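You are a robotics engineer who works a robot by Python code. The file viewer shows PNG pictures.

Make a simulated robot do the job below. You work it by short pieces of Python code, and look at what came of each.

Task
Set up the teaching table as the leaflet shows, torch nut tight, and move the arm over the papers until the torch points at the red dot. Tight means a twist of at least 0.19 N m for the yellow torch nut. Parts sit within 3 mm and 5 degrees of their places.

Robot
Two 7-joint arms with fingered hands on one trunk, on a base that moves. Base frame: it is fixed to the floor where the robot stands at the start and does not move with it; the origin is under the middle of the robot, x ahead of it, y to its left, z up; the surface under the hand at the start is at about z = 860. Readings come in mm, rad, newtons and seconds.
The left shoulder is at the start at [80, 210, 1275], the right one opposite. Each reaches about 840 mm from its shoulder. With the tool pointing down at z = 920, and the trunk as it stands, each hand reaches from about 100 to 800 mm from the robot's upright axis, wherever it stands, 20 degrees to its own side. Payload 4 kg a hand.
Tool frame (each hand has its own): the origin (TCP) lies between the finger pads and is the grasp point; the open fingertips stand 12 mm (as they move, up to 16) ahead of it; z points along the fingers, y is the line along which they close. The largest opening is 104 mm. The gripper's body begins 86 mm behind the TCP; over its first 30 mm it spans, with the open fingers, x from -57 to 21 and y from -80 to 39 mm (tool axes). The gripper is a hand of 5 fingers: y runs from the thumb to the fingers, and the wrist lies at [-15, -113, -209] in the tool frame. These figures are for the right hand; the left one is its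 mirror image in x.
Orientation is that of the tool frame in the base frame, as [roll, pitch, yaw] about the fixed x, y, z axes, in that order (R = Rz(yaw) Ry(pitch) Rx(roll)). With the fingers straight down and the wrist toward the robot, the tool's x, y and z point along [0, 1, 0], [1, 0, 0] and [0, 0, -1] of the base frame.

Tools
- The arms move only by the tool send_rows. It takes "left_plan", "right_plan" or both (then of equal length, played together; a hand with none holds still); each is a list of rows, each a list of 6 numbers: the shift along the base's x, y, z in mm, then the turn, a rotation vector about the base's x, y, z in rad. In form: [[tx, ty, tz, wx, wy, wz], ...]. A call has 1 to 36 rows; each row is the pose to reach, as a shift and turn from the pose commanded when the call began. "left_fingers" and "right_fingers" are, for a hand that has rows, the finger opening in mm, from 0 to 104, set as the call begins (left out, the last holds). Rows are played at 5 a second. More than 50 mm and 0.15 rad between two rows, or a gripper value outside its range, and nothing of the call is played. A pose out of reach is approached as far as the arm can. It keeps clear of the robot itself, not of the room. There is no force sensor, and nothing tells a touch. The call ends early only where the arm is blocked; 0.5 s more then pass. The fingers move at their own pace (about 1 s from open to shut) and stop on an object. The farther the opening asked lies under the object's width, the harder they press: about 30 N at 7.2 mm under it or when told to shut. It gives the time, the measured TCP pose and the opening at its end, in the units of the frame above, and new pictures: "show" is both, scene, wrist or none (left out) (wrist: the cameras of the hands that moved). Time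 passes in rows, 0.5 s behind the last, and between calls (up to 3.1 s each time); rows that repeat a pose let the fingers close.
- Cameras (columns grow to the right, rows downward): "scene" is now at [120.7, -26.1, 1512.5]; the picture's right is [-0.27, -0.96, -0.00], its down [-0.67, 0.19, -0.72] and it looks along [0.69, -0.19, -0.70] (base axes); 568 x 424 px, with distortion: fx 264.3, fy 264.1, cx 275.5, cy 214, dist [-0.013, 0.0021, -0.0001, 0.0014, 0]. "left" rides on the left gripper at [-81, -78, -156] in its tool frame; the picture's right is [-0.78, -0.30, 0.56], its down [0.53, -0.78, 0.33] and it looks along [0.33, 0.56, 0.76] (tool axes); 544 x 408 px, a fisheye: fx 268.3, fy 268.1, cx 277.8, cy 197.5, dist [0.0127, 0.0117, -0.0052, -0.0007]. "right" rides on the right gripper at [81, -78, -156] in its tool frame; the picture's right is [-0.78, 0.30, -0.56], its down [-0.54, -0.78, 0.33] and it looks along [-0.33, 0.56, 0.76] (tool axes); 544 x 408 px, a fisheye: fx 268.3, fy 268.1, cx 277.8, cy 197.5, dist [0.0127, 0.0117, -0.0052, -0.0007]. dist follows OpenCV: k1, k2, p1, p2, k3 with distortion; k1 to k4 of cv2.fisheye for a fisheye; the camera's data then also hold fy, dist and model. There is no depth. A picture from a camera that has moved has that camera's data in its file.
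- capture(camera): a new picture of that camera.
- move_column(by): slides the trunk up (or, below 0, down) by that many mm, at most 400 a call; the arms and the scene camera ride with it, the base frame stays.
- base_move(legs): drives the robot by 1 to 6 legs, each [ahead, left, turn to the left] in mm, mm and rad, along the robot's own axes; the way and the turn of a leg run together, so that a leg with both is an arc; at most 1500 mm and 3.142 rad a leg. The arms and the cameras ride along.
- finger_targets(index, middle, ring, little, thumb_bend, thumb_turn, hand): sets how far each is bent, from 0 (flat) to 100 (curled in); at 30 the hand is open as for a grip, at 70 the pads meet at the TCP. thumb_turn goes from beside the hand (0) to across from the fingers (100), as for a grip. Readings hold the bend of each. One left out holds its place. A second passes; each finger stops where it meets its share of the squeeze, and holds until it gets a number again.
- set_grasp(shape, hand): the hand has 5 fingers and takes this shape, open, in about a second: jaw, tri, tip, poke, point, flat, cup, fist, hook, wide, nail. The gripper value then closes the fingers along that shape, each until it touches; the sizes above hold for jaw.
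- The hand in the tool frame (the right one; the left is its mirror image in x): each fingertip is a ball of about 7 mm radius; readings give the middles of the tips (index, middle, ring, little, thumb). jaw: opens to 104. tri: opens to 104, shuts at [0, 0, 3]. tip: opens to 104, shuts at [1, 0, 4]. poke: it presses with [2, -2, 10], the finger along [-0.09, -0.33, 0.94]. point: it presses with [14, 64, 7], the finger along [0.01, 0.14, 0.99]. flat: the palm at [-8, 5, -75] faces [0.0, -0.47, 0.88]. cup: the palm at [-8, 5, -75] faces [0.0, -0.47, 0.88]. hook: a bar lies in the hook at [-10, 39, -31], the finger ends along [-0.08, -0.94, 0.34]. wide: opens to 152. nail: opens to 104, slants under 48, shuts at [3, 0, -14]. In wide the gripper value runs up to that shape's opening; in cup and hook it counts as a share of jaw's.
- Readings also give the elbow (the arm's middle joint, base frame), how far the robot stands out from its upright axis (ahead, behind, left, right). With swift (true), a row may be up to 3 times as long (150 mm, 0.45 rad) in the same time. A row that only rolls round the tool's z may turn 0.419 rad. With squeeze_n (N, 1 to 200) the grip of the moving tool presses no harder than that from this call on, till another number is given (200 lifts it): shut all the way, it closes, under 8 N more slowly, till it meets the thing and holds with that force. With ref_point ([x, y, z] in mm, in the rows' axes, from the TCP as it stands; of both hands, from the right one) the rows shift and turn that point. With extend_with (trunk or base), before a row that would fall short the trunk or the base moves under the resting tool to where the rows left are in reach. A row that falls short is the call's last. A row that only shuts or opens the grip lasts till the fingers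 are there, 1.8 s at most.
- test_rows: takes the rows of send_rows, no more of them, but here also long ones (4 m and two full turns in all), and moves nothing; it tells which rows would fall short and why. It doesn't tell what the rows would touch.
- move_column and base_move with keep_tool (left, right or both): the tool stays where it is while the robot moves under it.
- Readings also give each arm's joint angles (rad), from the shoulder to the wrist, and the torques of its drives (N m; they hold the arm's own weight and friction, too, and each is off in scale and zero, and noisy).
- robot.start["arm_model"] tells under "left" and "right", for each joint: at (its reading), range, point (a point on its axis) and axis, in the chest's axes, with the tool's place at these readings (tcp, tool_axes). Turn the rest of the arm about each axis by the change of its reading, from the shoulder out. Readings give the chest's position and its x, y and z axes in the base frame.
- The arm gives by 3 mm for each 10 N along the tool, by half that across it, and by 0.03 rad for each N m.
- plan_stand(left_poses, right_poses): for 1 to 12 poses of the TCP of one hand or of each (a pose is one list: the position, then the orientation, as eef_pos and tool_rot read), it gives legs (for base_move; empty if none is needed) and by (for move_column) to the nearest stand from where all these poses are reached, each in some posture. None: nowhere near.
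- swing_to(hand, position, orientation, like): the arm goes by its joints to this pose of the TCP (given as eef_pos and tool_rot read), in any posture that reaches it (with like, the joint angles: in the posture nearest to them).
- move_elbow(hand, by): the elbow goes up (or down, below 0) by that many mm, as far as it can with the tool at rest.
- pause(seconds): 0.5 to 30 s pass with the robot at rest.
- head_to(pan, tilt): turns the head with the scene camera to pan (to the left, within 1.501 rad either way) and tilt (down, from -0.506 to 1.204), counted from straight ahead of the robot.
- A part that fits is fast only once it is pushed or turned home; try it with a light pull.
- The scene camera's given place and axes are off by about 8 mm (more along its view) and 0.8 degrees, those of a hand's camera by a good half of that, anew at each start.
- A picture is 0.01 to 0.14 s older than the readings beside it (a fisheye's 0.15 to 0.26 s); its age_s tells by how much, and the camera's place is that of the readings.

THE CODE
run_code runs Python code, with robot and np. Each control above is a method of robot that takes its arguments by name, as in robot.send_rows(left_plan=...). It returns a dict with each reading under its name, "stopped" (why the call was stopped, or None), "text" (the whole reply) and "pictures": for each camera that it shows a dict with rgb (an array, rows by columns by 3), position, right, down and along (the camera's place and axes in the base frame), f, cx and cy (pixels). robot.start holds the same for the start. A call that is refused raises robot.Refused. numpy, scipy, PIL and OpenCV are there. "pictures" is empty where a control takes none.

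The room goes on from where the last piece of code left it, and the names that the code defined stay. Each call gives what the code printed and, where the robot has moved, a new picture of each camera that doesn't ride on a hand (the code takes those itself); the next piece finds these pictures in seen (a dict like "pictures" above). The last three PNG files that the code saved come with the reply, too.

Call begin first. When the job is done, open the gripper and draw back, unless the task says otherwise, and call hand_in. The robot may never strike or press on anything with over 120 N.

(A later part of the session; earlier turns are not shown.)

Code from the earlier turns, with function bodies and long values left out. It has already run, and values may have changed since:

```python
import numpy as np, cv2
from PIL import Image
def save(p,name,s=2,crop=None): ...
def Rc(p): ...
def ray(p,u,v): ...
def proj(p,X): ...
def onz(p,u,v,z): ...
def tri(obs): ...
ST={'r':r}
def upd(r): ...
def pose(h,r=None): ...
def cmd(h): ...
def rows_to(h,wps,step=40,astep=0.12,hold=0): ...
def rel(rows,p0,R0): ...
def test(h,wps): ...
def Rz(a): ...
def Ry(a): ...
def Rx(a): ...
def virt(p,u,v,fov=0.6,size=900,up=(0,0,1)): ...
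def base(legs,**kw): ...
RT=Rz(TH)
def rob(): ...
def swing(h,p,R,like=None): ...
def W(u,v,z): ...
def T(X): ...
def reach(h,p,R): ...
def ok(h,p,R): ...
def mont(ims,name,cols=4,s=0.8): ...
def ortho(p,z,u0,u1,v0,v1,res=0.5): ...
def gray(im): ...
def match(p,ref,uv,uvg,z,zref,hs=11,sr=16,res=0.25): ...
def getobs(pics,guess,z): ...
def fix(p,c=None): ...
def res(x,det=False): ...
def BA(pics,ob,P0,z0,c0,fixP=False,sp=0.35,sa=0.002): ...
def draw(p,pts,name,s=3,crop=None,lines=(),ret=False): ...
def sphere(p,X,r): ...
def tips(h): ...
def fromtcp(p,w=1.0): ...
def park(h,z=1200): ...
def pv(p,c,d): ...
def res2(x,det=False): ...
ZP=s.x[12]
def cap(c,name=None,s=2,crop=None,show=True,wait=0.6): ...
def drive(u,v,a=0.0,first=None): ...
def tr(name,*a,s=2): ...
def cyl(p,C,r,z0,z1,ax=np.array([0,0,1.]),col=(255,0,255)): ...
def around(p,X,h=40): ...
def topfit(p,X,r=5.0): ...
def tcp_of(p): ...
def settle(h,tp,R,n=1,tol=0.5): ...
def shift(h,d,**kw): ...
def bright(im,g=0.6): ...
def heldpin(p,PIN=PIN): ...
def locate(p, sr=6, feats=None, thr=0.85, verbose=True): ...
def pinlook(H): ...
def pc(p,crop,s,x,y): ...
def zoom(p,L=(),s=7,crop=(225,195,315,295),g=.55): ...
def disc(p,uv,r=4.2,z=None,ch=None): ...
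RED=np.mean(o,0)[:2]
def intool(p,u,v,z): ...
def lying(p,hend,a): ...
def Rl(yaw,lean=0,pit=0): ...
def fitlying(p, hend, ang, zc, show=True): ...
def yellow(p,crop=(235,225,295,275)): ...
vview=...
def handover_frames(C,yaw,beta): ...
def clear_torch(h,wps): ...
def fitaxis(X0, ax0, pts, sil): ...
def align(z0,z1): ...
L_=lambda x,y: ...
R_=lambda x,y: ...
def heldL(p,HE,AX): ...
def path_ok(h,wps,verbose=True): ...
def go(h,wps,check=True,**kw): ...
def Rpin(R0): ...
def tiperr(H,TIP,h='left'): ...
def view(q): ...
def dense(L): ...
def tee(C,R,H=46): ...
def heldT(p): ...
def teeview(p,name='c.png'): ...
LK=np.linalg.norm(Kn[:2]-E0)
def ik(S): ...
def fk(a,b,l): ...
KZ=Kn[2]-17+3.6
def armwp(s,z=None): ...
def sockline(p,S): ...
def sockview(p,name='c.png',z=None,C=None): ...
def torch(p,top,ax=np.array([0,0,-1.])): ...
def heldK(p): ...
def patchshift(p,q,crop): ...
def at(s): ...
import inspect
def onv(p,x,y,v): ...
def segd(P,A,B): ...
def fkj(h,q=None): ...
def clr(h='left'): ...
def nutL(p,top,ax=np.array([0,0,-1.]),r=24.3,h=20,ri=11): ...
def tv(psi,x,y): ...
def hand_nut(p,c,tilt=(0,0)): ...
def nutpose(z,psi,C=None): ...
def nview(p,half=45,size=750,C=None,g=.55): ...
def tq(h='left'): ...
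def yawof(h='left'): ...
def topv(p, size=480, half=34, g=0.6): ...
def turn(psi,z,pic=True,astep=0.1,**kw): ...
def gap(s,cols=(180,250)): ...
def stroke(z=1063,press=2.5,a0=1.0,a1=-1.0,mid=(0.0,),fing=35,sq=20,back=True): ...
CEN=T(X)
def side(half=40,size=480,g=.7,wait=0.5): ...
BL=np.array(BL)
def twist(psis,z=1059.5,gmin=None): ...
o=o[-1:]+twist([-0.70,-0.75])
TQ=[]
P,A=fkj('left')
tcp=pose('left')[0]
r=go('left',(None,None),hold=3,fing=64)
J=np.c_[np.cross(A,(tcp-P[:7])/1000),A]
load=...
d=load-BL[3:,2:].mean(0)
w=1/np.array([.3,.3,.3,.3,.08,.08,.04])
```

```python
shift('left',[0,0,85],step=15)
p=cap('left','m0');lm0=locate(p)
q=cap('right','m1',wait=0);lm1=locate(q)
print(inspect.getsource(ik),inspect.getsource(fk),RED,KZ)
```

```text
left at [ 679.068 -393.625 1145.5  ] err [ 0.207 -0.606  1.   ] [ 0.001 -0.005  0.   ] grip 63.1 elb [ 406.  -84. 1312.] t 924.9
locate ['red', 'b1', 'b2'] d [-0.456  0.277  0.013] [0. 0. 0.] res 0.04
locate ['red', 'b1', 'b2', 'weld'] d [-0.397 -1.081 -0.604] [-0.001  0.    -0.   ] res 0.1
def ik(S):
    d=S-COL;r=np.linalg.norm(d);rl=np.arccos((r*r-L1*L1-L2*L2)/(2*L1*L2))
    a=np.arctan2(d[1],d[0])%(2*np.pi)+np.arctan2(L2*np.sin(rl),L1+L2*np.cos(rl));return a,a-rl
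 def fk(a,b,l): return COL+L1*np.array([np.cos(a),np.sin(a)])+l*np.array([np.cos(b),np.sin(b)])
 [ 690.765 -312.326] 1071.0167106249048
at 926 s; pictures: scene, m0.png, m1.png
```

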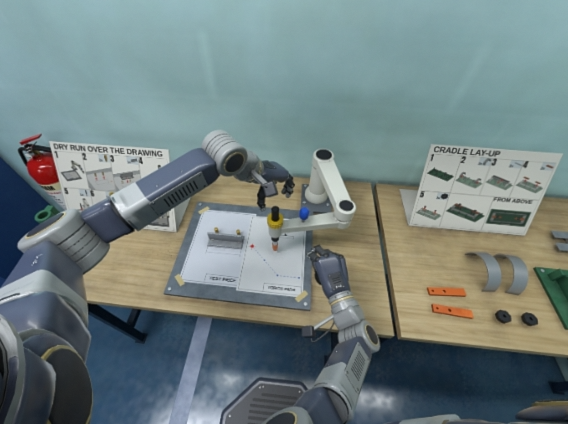

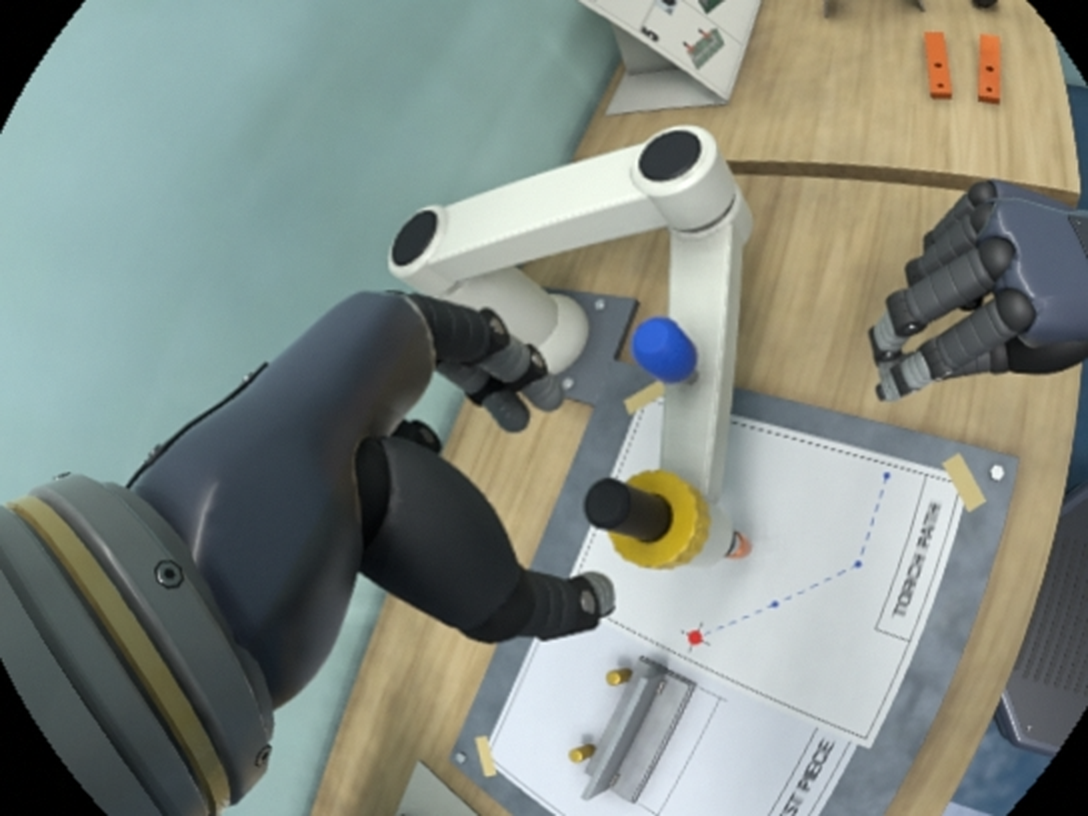

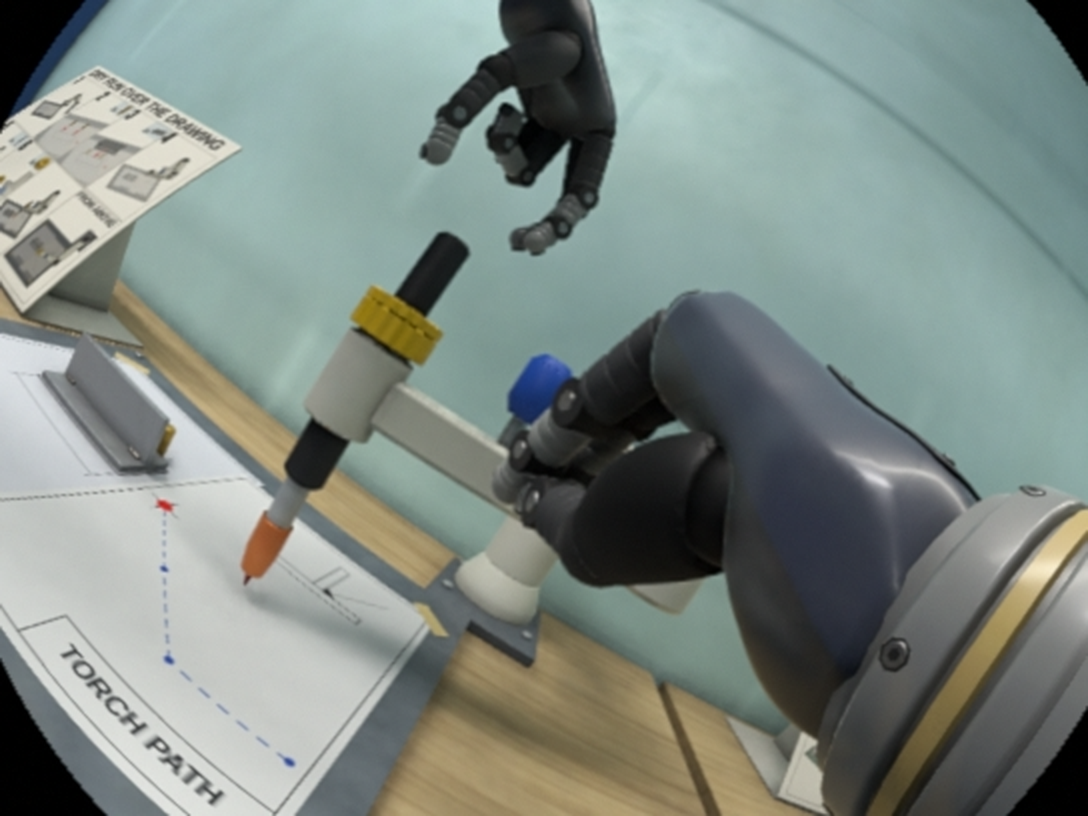

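```python
A=tr('rod',(lm0,607,503),(lm1,453,247))
print('tip',T(onz(lm1,245/2-.25,584/2-.25,ZP+7)))
a,b=ik(A[:2]);K=fk(a,b,LK);print('knob model',K,'elbow',fk(a,b,0),b)
print('knob top',T(onz(lm0,653/2-.25,340/2-.25,1084)),'elbow cap',T(onz(lm0,669/2-.25,155/2-.25,1081)))
RK=Rl(-0.7)
go('left',[(W(K[0],K[1],1150),RK),(W(K[0],K[1],1140),RK)],fing=50)
p=cap('left','m2');l=locate(p)
X=W(K[0],K[1],1084)
Image.fromarray(bright(vview(l,X-[0,0,12],45,700,cyl(l,X,14.5,7,26,[0,0,-1])+cyl(l,X,9,0,.1,[0,0,-1])),.7)).save('a.png')
```

```text
rod [ 677.656 -395.374 1107.482] 0.5
tip [ 676.286 -395.828  878.448]
knob model [ 700.187 -477.421] elbow [ 733.213 -597.685] 1.8388036420286222
knob top [ 698.964 -475.992 1084.   ] elbow cap [ 732.826 -597.8   1081.   ]
left at [ 701.816 -476.126 1139.2  ] err [ 1.629  1.294 -0.8  ] [-0.002 -0.004 -0.004] grip 47.1 elb [ 445. -150. 1321.] t 926.8
locate ['red', 'b1', 'b2'] d [-0.94  -0.305  0.182] [0. 0. 0.] res 0.16
at 927 s; pictures: scene, m2.png, a.png
```

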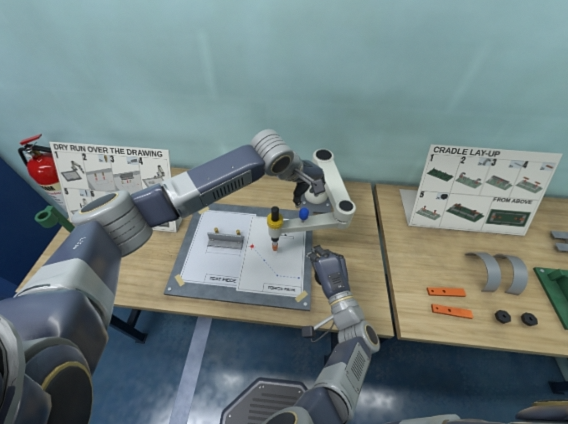

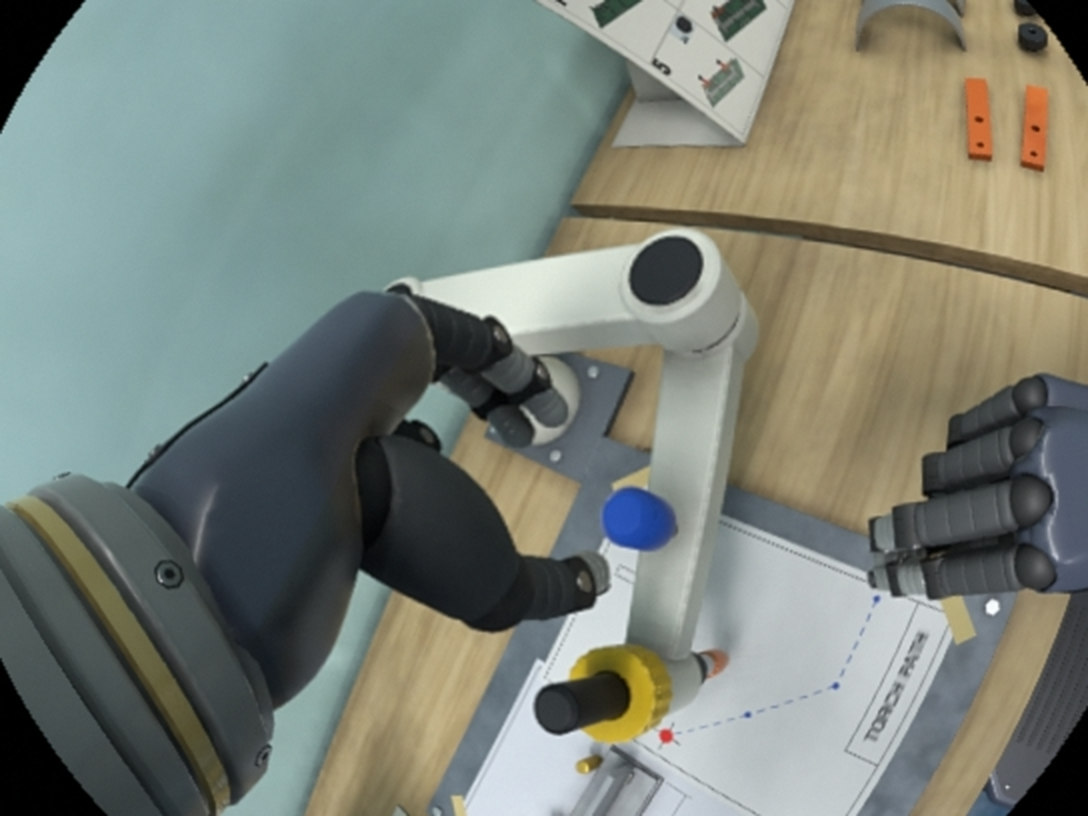

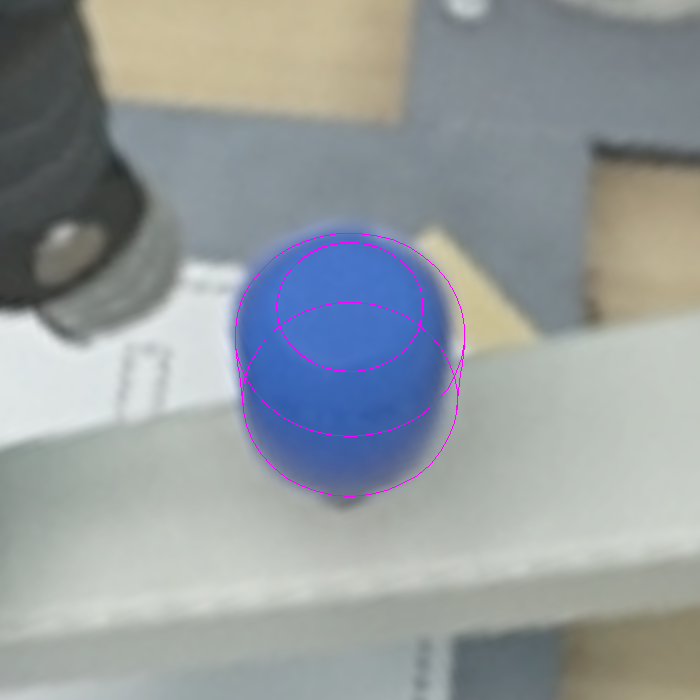

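```python
K=np.array([700.3,-476.5])
go('left',(W(K[0]-1,K[1]-0.5,KZ),RK),step=15)
p=cap('left');X=W(K[0],K[1],1084)
i0=bright(vview(p,X-[0,0,12],45,600,cyl(p,X,14.5,7,26,[0,0,-1])),.7)
print('tcp',T(tcp_of(p)[0]))
r=go('left',(None,None),hold=4,fing=21,squeeze_n=22);print(r['left_fingertips'])
p=cap('left');i1=bright(vview(p,X-[0,0,12],45,600,cyl(p,X,14.5,7,26,[0,0,-1])),.7)
mont([i0,i1],'a.png',2,1)
print(ik(RED),fk(*ik(RED),LK))
```

```text
left at [ 699.342 -478.139 1071.7  ] err [ 0.042 -1.139  0.683] [-0.002 -0.004 -0.004] grip 47.7 elb [ 435. -157. 1291.] t 928.9
tcp [ 699.363 -477.896 1071.616]
left at [ 699.416 -475.92  1072.2  ] err [0.116 1.08  1.183] [-0.002 -0.004 -0.004] grip 23.9 elb [ 436. -157. 1291.] t 931.4
[[-8.9, 18.2, 2.3], [9.4, 18.1, 2.9], [25.9, -5.8, -63.9], [34.9, -6.1, -70.1], [0.0, -18.1, 3.5]]
(np.float64(3.0654966065387006), np.float64(1.7374232304294575)) [ 704.877 -396.232]
at 932 s; pictures: scene, a.png
```

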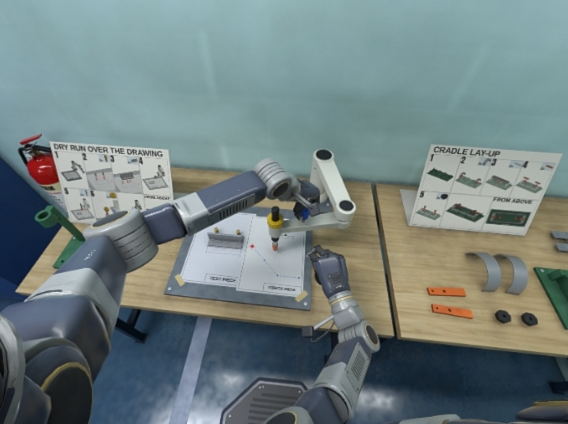

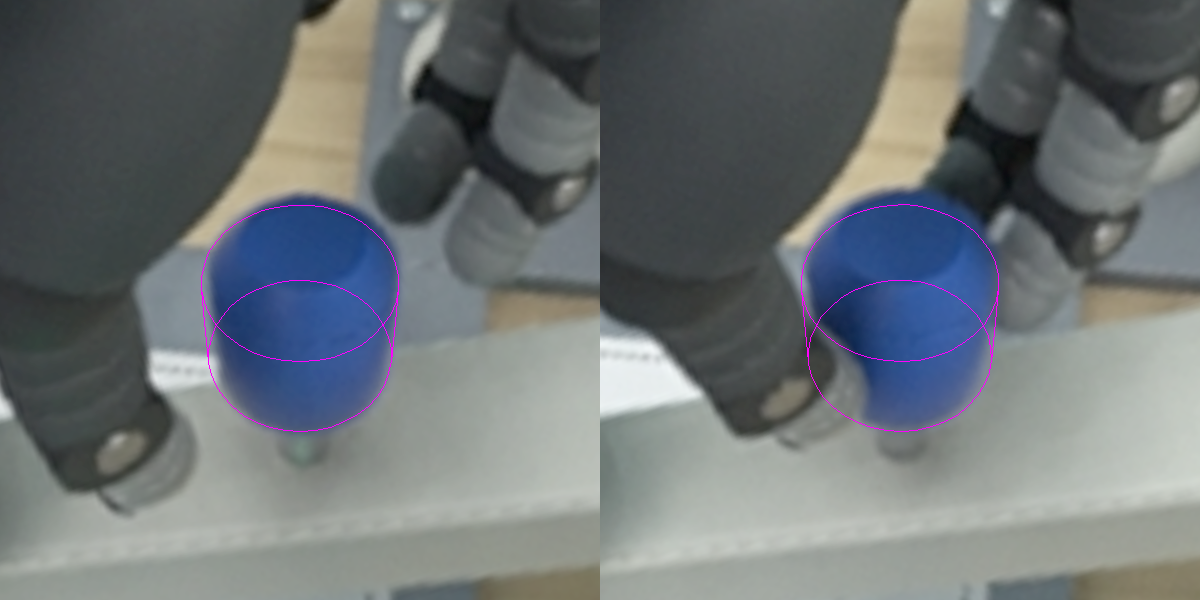

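```python
a0,b0=ik(A[:2]);K0=fk(a0,b0,LK);c0,R0=cmd('left')
wps=[]
for s in np.linspace(0.1,1,10):
    a,b=ik(A[:2]+(RED-A[:2])*s);Kk=fk(a,b,LK)
    wps.append((c0+RT@np.r_[Kk-K0,0],Rz(b-b0)@R0))
go('left',wps,step=10)
print(ST['r']['left_fingertips'])
shift('right',[0,50,-20],step=20)
def aim(h,name=None,half=45,size=600):
    p=cap(h,name,show=False);l=locate(p)
    X=W(RED[0],RED[1],ZP);d=(l['position']-X)@RT;print('azimuth',np.degrees(np.arctan2(d[1],d[0])).round(),'dist',np.linalg.norm(d).round(),'elev',np.degrees(np.arctan2(d[2],np.hypot(*d[:2]))).round())
    L=[(np.array([X,X+[0,0,250]]),(0,255,0))]+cyl(l,X,3,0,0.01)[:1]
    return l,bright(vview(l,X+[0,0,half*.55],half,size,L),.8)
l1,a=aim('right','ar0');l2,b=aim('left','al0')
mont([a,b],'a.png',2,1);save(l1,'b.png',2);save(l2,'c.png',2)
```

```text
left at [ 705.972 -400.041 1071.7  ] err [ 1.982 -4.23   0.683] [-0.003 -0.009  0.001] grip 23.5 elb [ 410. -108. 1291.] t 934.5
[[-8.2, 18.8, 4.0], [9.8, 19.3, 3.3], [24.9, -4.4, -64.9], [37.5, -5.9, -69.4], [-0.2, -17.1, 2.2]]
right at [ 589.038 -454.55  1011.7  ] err [-0.962  3.45   1.7  ] [ 0.    -0.001 -0.006] grip 0.1 elb [ 176. -458. 1234.] t 935.6
locate ['red', 'b1', 'b2', 'weld'] d [-0.453 -0.61  -0.682] [-0.001  0.    -0.001] res 0.15
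azimuth -154.0 dist 358.0 elev 27.0
locate ['b1', 'b2'] d [-1.167 -0.476 -0.039] [-0.  0.  0.] res 0.03
azimuth -139.0 dist 379.0 elev 70.0
at 937 s; pictures: scene, a.png, b.png, c.png
```

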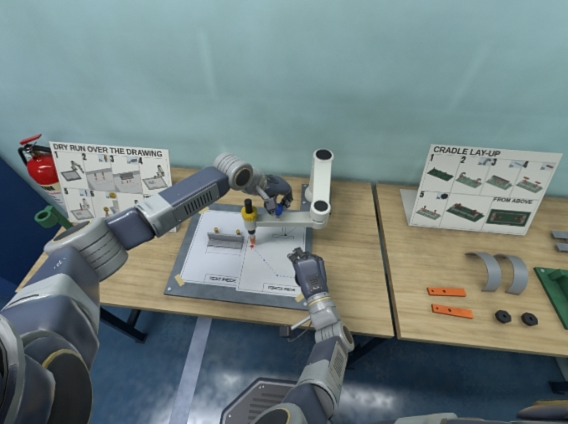

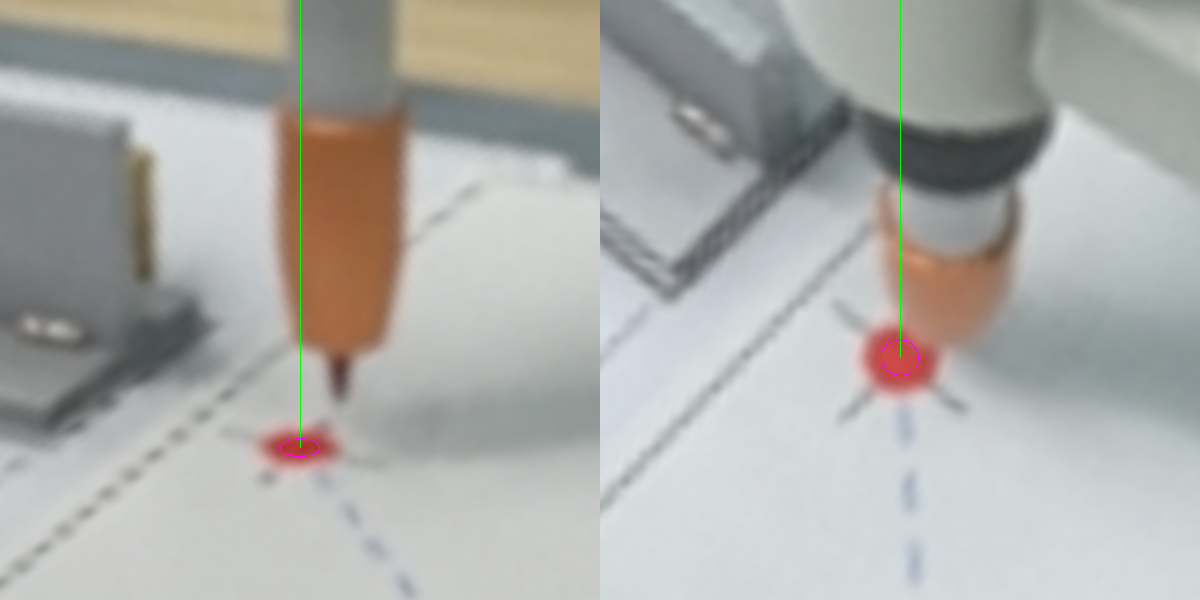

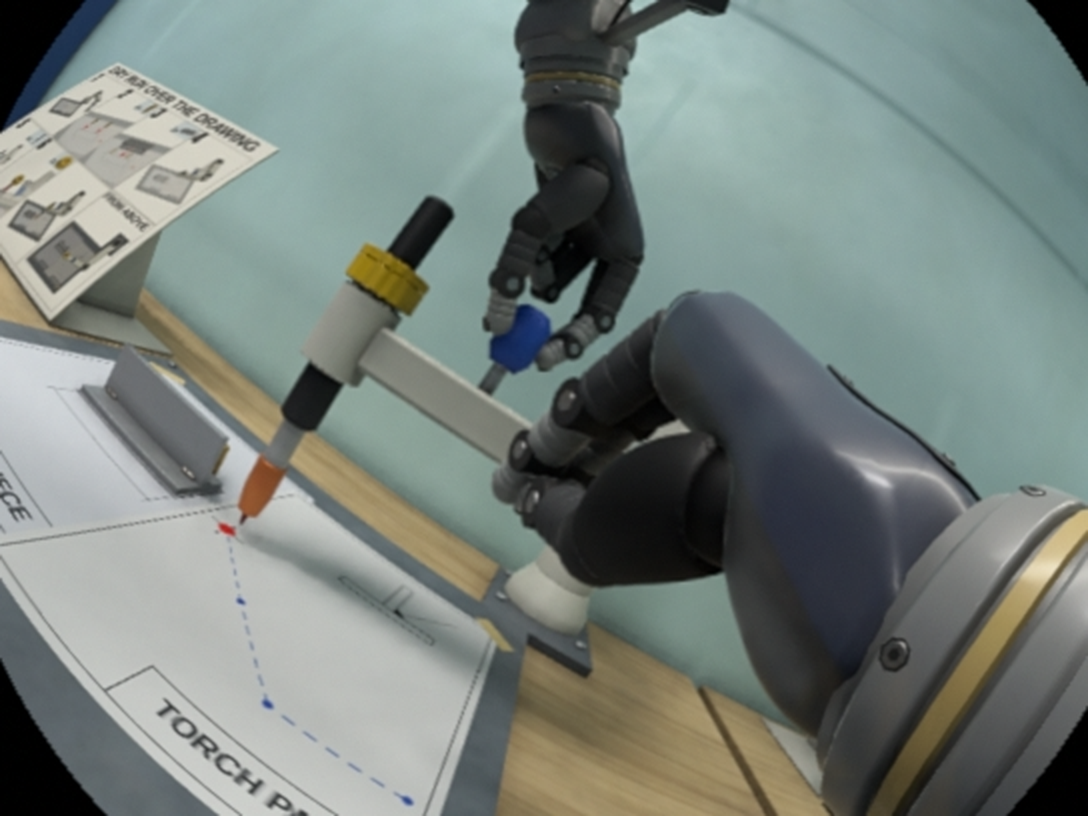

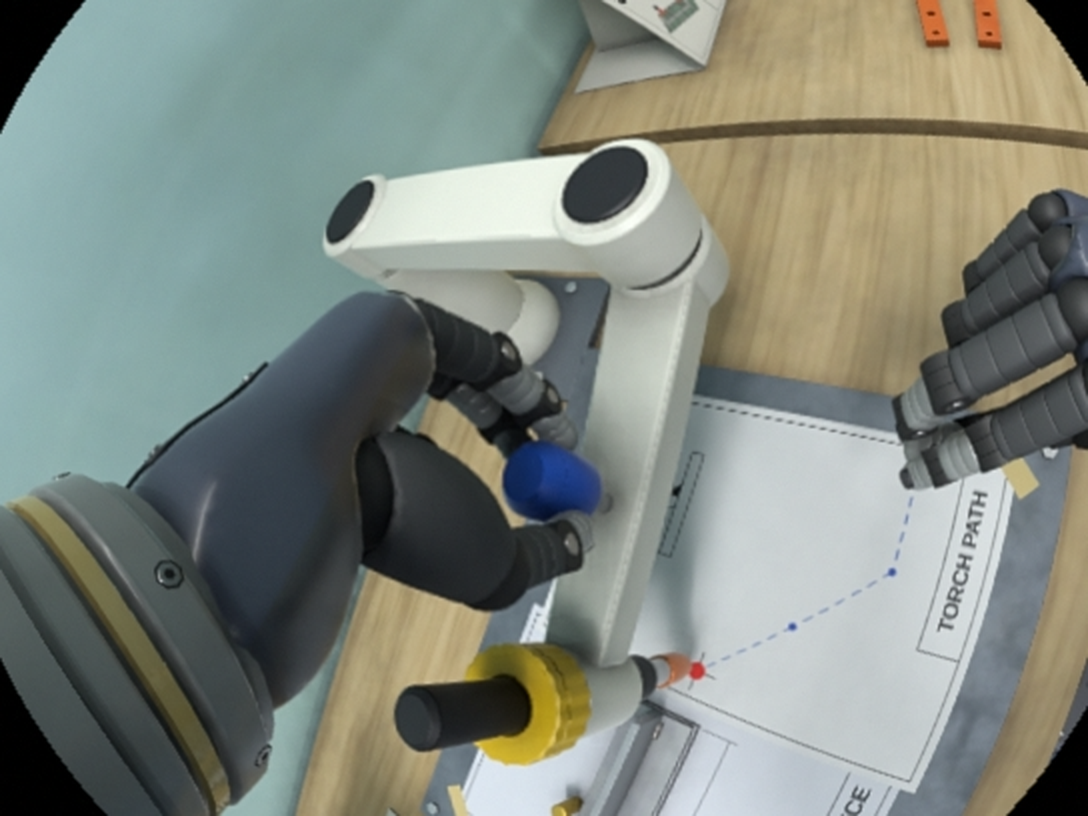

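```python
A1=tr('rod',(l1,437,208),(l2,417,717))
print(T(onz(l2,417/2-.25,717/2-.25,1109)))
o_=l1['position'];d=ray(l1,241/2-.25,524/2-.25);print([T(onz(l1,241/2-.25,524/2-.25,ZP+h)).round(1) for h in(4,5,6,7)])
def tipfit(l,off,half=30,size=600,zs=(6,14,50)):
    X=W(RED[0]+off[0],RED[1]+off[1],ZP);X0=W(RED[0],RED[1],ZP)
    L=[(np.array([X+[0,0,zs[0]],X+[0,0,zs[1]]]),(0,255,0))]+cyl(l,X,6,zs[1],zs[1]+.1,col=(0,255,255))[:1]+cyl(l,X,9.7,zs[2]-18,zs[2],col=(0,255,255))+cyl(l,X0,3,0,0.01)[:1]
    return bright(vview(l,X0+[0,0,half*.7],half,size,L),.8)
mont([tipfit(l1,(6.1,-4)),tipfit(l2,(6.1,-4))],'a.png',2,1)
```

```text
rod [ 698.298 -315.092 1107.567] 0.7
[ 697.118 -316.537 1109.   ]
[array([ 701.6, -314.6,  875.4]), array([ 699.7, -315.5,  876.4]), array([ 697.8, -316.4,  877.4]), array([ 695.9, -317.2,  878.4])]
at 937 s; pictures: a.png
```

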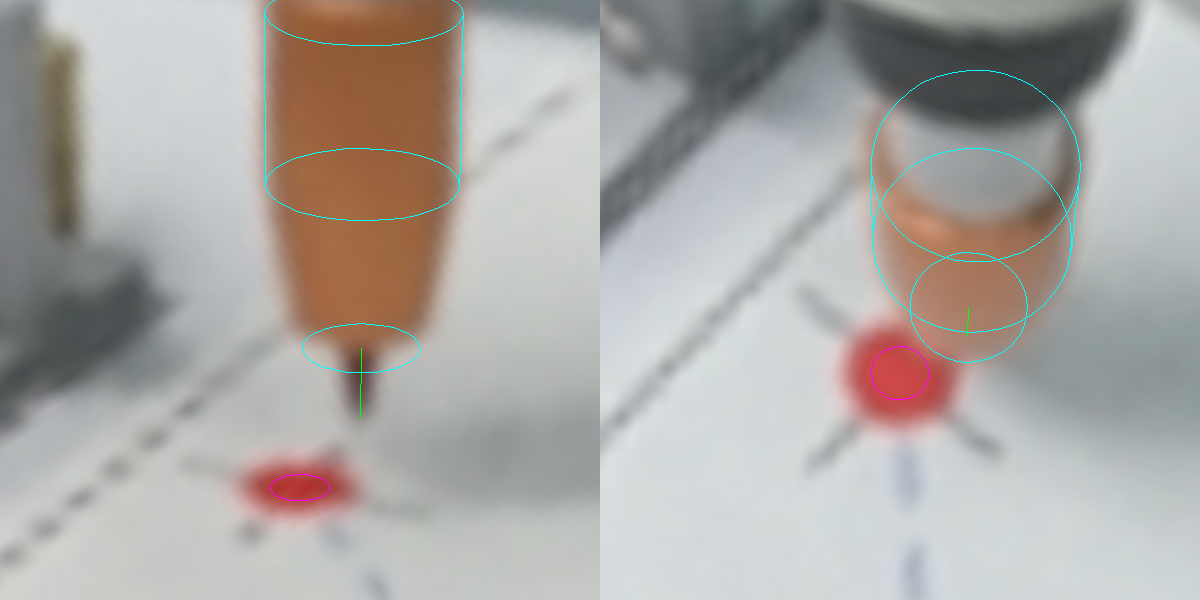

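```python
def corr(off,g=1.0):
    dK=fk(*ik(RED),LK)-fk(*ik(RED+np.array(off)),LK);print('dK',dK);return shift('left',np.r_[dK*g,0],step=2)
def meas():
    l1,_=aim('right');l2,_=aim('left')
    # wire: darkest column in the side view; rod top: dark disc in the top view
    X0=W(RED[0],RED[1],ZP)
    im=vview(l1,X0+[0,0,11],15,300).astype(float);pr=im[135:165,:,1].mean(0);i=pr.argmin();w=np.clip((pr[i]+np.median(pr))/2-pr,0,None);w[:max(i-25,0)]=0;w[i+25:]=0
    lat=((w*np.arange(300)).sum()/w.sum()-150)/10
    print('wire lateral (right +)',round(lat,2));return l1,l2
corr((6.5,-3.7))
l1,l2=meas()
mont([tipfit(l1,(0,0)),tipfit(l2,(0,0)),bright(vview(l2,W(RED[0],RED[1],1080),40,600,cyl(l2,W(RED[0],RED[1],1109),10.2,0,46,[0,0,-1])+cyl(l2,W(RED[0],RED[1],1063),24,0,21,[0,0,-1])),.6)],'a.png',3,1)
```

```text
dK [-3.738  4.118]
left at [ 701.293 -394.171 1071.7  ] err [ 1.04  -2.478  0.683] [-0.003 -0.009  0.001] grip 23.4 elb [ 404. -101. 1290.] t 937.9
locate ['red', 'b1', 'b2', 'weld'] d [-0.488 -0.682 -0.689] [-0.001  0.    -0.   ] res 0.16
azimuth -154.0 dist 358.0 elev 27.0
locate ['b1', 'b2'] d [ 0.402 -0.45   0.034] [-0. -0.  0.] res 0.03
azimuth -142.0 dist 378.0 elev 70.0
wire lateral (right +) -0.77
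at 939 s; pictures: scene, a.png
```

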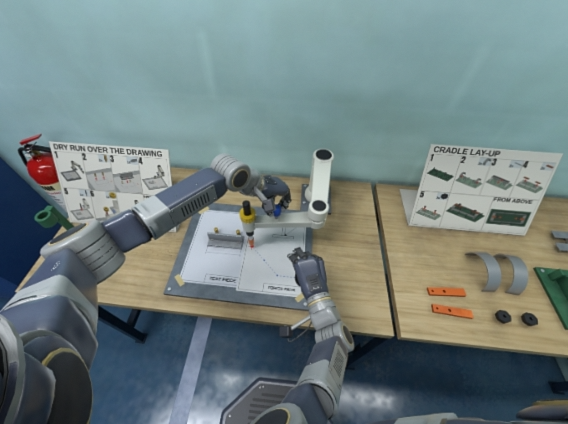

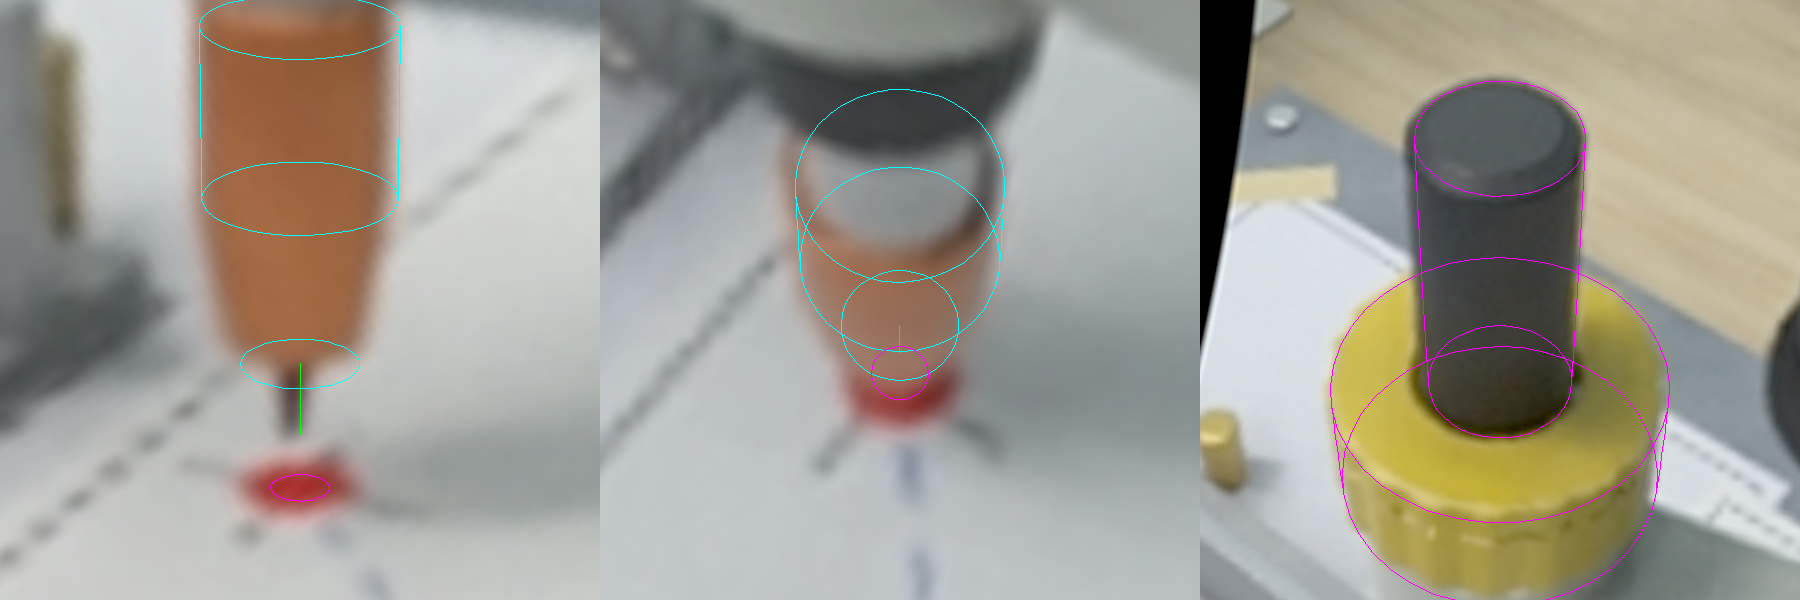

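```python
corr((-1.0,0.2))
l1,l2=meas();i0=tipfit(l1,(0,0))
r=go('left',(None,None),hold=3,fing=52)
shift('left',[0,0,80],step=15)
l1,l2=meas();i1=tipfit(l1,(0,0))
mont([i0,i1,tipfit(l2,(0,0))],'a.png',3,1)
```

```text
dK [ 0.583 -0.271]
left at [ 701.326 -393.974 1071.6  ] err [ 0.491 -2.009  0.583] [-0.003 -0.007  0.003] grip 23.3 elb [ 402. -106. 1288.] t 939.5
locate ['red', 'b1', 'b2', 'weld'] d [-0.453 -0.552 -0.659] [-0.001  0.001 -0.   ] res 0.13
azimuth -154.0 dist 358.0 elev 27.0
locate ['b1', 'b2'] d [ 0.397 -0.331  0.049] [-0. -0.  0.] res 0.04
azimuth -142.0 dist 378.0 elev 70.0
wire lateral (right +) -0.97
left at [ 701.362 -393.168 1070.7  ] err [ 0.527 -1.204 -0.317] [ 0.003 -0.002  0.002] grip 52.3 elb [ 401. -102. 1286.] t 942.7
left at [ 702.331 -393.435 1153.1  ] err [ 1.496 -1.471  2.083] [ 0.001 -0.006  0.004] grip 52.3 elb [ 416.  -94. 1324.] t 944.3
locate ['red', 'b1', 'b2', 'weld'] d [-1.151 -0.313 -0.415] [-0.001  0.     0.   ] res 0.14
azimuth -154.0 dist 358.0 elev 27.0
locate ['b1', 'b2'] d [-0.033 -0.835 -0.026] [-0. -0.  0.] res 0.04
azimuth -142.0 dist 455.0 elev 73.0
wire lateral (right +) -1.14
at 945 s; pictures: scene, a.png
```

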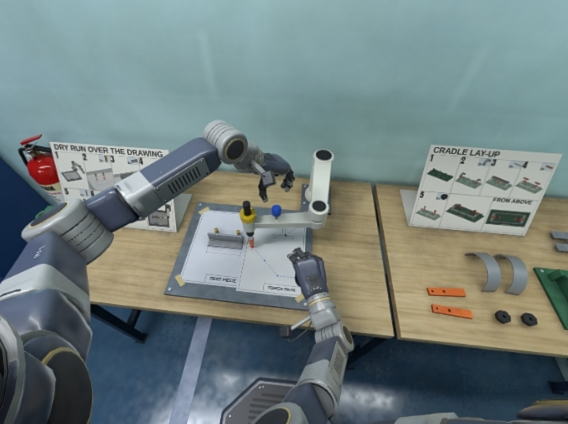

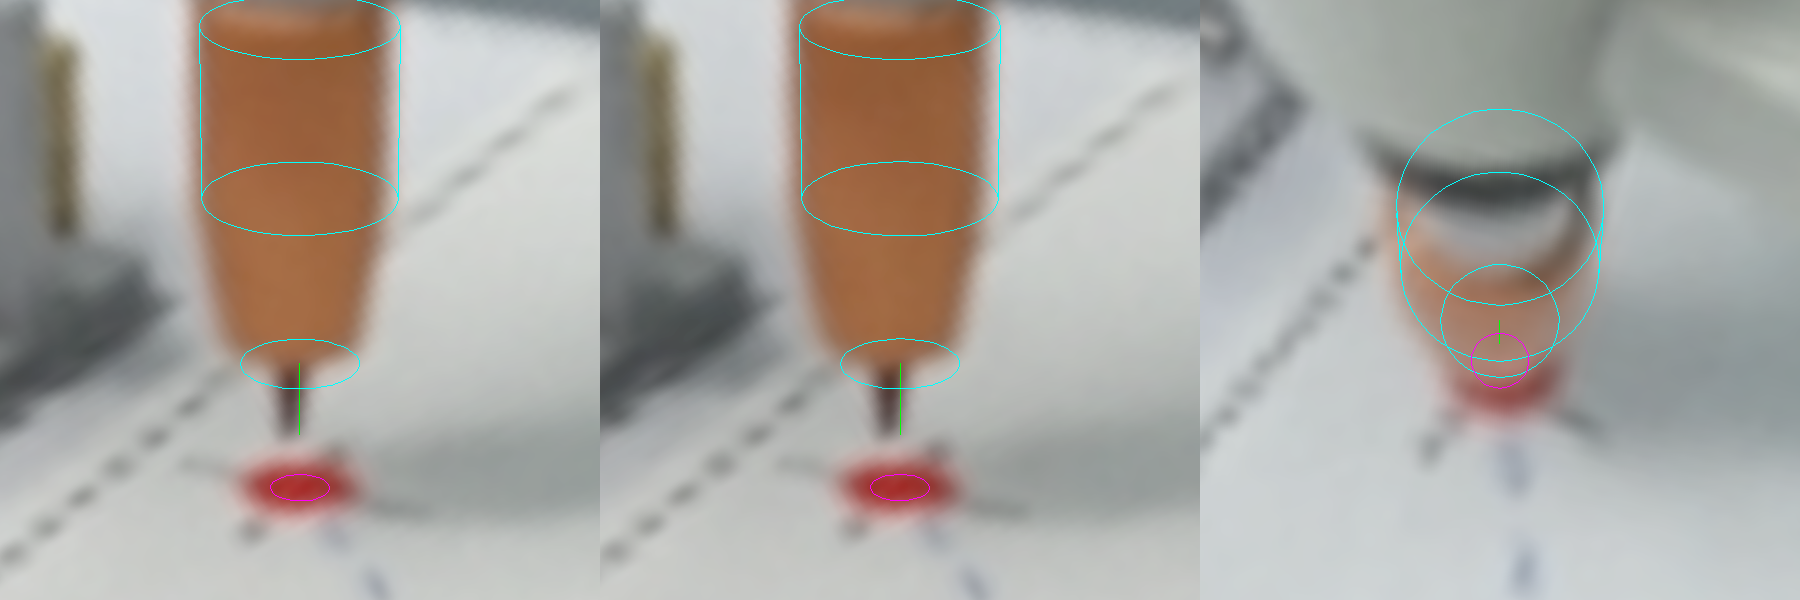

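```python
RX=Rl(-0.82,0,-0.5)
wps=[(W(700,-390,1175),cmd('left')[1]),(W(655,-160,1175),Rl(-0.82)),(W(655,-139,1080),RX),(W(650,-145,995),RX)]
go('left',wps,fing=20);print(ST['r']['left_joint angles'])
l3,a=aim('left')
X0=W(RED[0],RED[1],ZP)
def wirelat(l):
    im=vview(l,X0+[0,0,10],15,300).astype(float);pr=im[140:165,:,1].mean(0);i=pr.argmin();w=np.clip((pr[i]+np.median(pr))/2-pr,0,None);w[:max(i-25,0)]=0;w[i+25:]=0
    return ((w*np.arange(300)).sum()/w.sum()-150)/10
print(wirelat(l3))
mont([a,tipfit(l3,(0,0))],'a.png',2,1);save(l3,'b.png',2)
```

```text
left at [ 651.596 -146.179  994.2  ] err [ 1.596 -1.179 -0.8  ] [-0.005 -0.003 -0.002] grip 19.9 elb [ 249.  -80. 1202.] t 949.3
[1.131, 0.634, -1.079, 0.859, 1.836, -1.093, -1.731]
locate ['b1', 'b2'] d [-0.592  0.761 -0.143] [ 0.  0. -0.] res 0.06
azimuth 132.0 dist 367.0 elev 37.0
0.16228090190628847
at 950 s; pictures: scene, a.png, b.png
```

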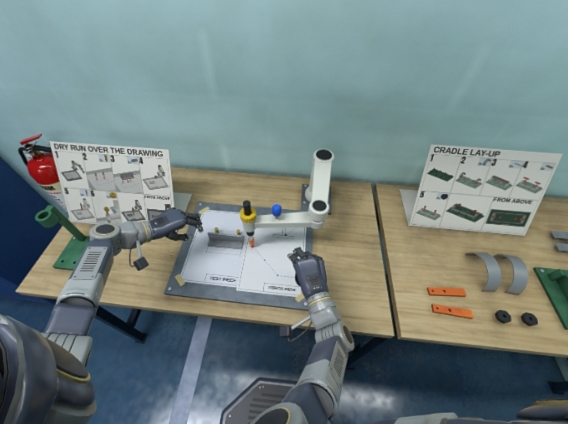

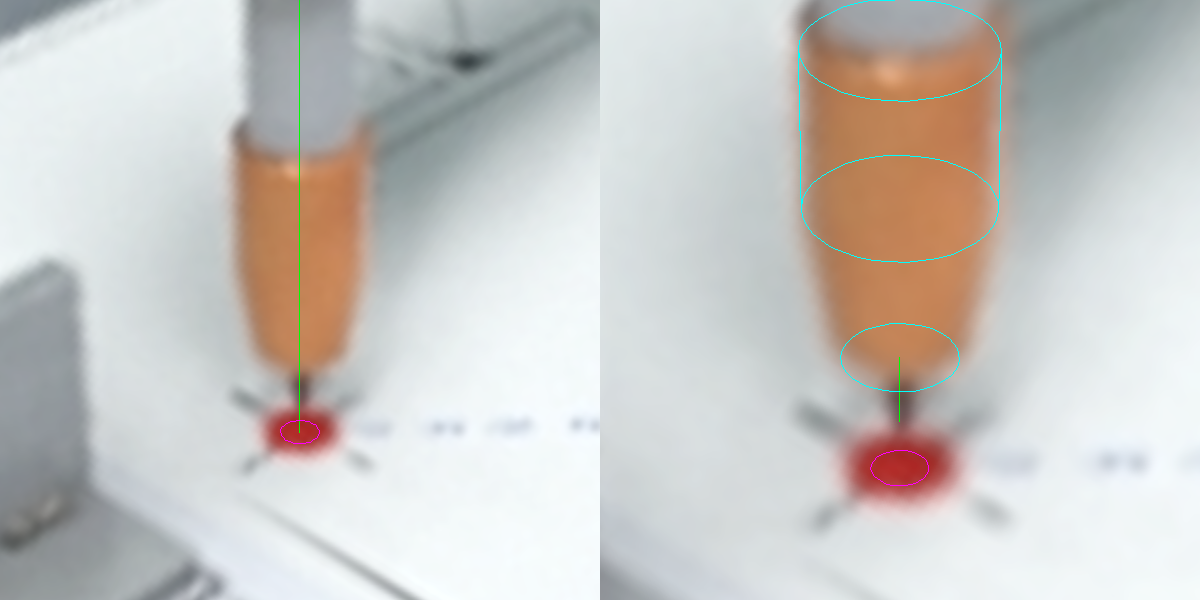

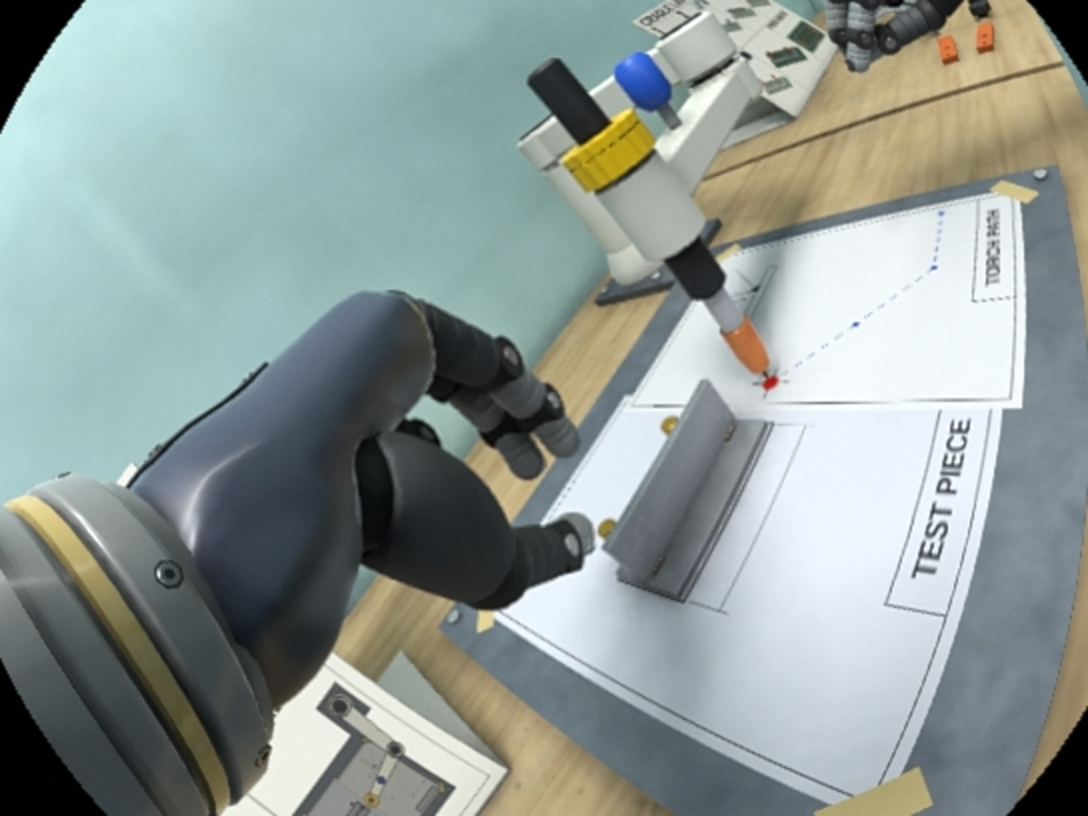

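```python
go('left',[(W(650,-145,1080),RX),(W(720,-60,1160),Rl(-0.82)),(W(800,-190,1120),Rl(-0.8))],fing=60)
p=cap('left','f0');l=locate(p)
im,U,V=ortho(l,ZP,640,780,-350,-130,0.2);Image.fromarray(bright(im,.8)).save('a.png')
```

```text
left at [ 803.472 -192.483 1119.6  ] err [ 3.472 -2.483 -0.4  ] [-0.003 -0.001 -0.005] grip 58.8 elb [ 432.  -91. 1344.] t 953.0
locate ['b1', 'b2', 'c1', 'c3', 'c4', 'weld'] d [ 0.219 -0.566 -0.524] [ 0. -0.  0.] res 0.14
at 954 s; pictures: scene, f0.png, a.png
```

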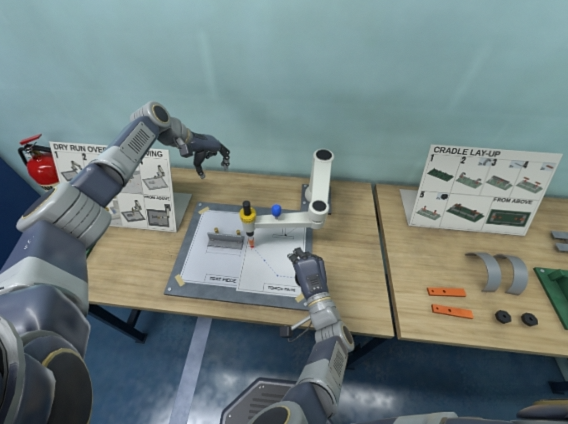

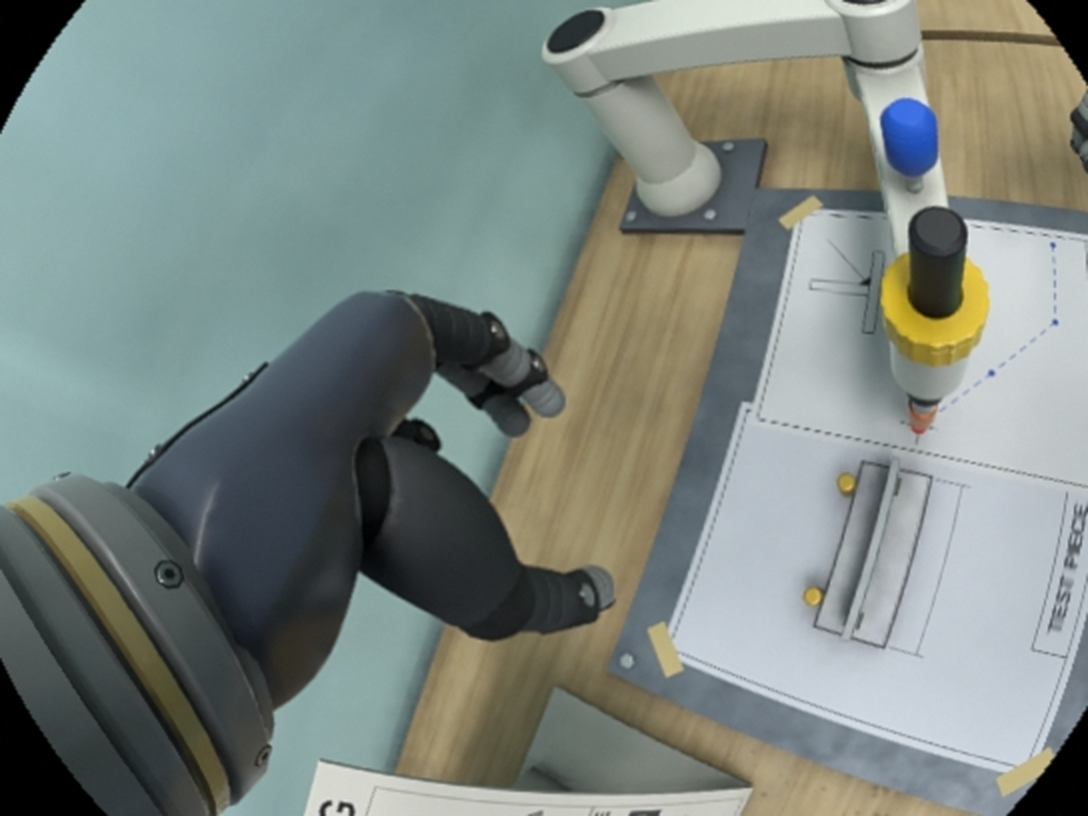

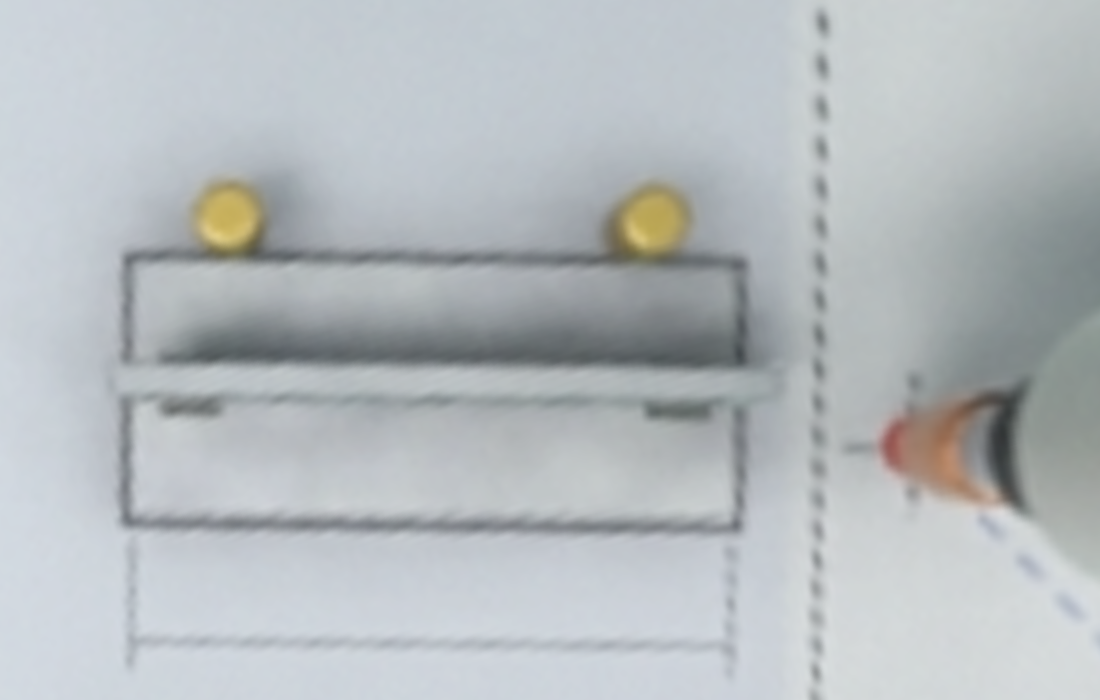

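```python
go('left',[(W(720,-120,1200),Rl(-0.8)),(W(590,-20,1130),Rl(-0.2,0,-0.4)),(W(610,120,1020),Rl(-0.1,0,-0.6))],fing=104)
p=cap('left','f1',show=False)
BLc,BRc,TLc=W(728,395,865),W(724,-25,865),W(879,395,1123.5)
s_,t_=np.meshgrid(np.linspace(0,1,1400),np.linspace(1,0,1000))
X=BLc+s_[...,None]*(BRc-BLc)+t_[...,None]*(TLc-BLc)
m=proj(p,X).astype(np.float32);Image.fromarray(cv2.remap(p['rgb'],m[...,0],m[...,1],cv2.INTER_CUBIC)).save('a.png')
c,R=cmd('right')
go('right',[(W(545,-520,1060),R),(W(520,-720,1210),Rl(0.3,0,-0.5))],fing=104)
print(ST['r']['right_joint angles'])
```

```text
left at [ 611.111  120.125 1021.8  ] err [1.111 0.125 1.8  ] [0.    0.003 0.   ] grip 101.8 elb [ 203.  -56. 1212.] t 957.1
right at [ 519.57  -717.208 1211.4  ] err [-0.43   2.792  1.4  ] [-0.005 -0.     0.   ] grip 102.5 elb [ 178. -610. 1156.] t 960.2
[1.459, -0.131, -0.66, 2.278, 0.888, -1.496, -0.86]
at 960 s; pictures: scene, a.png
```

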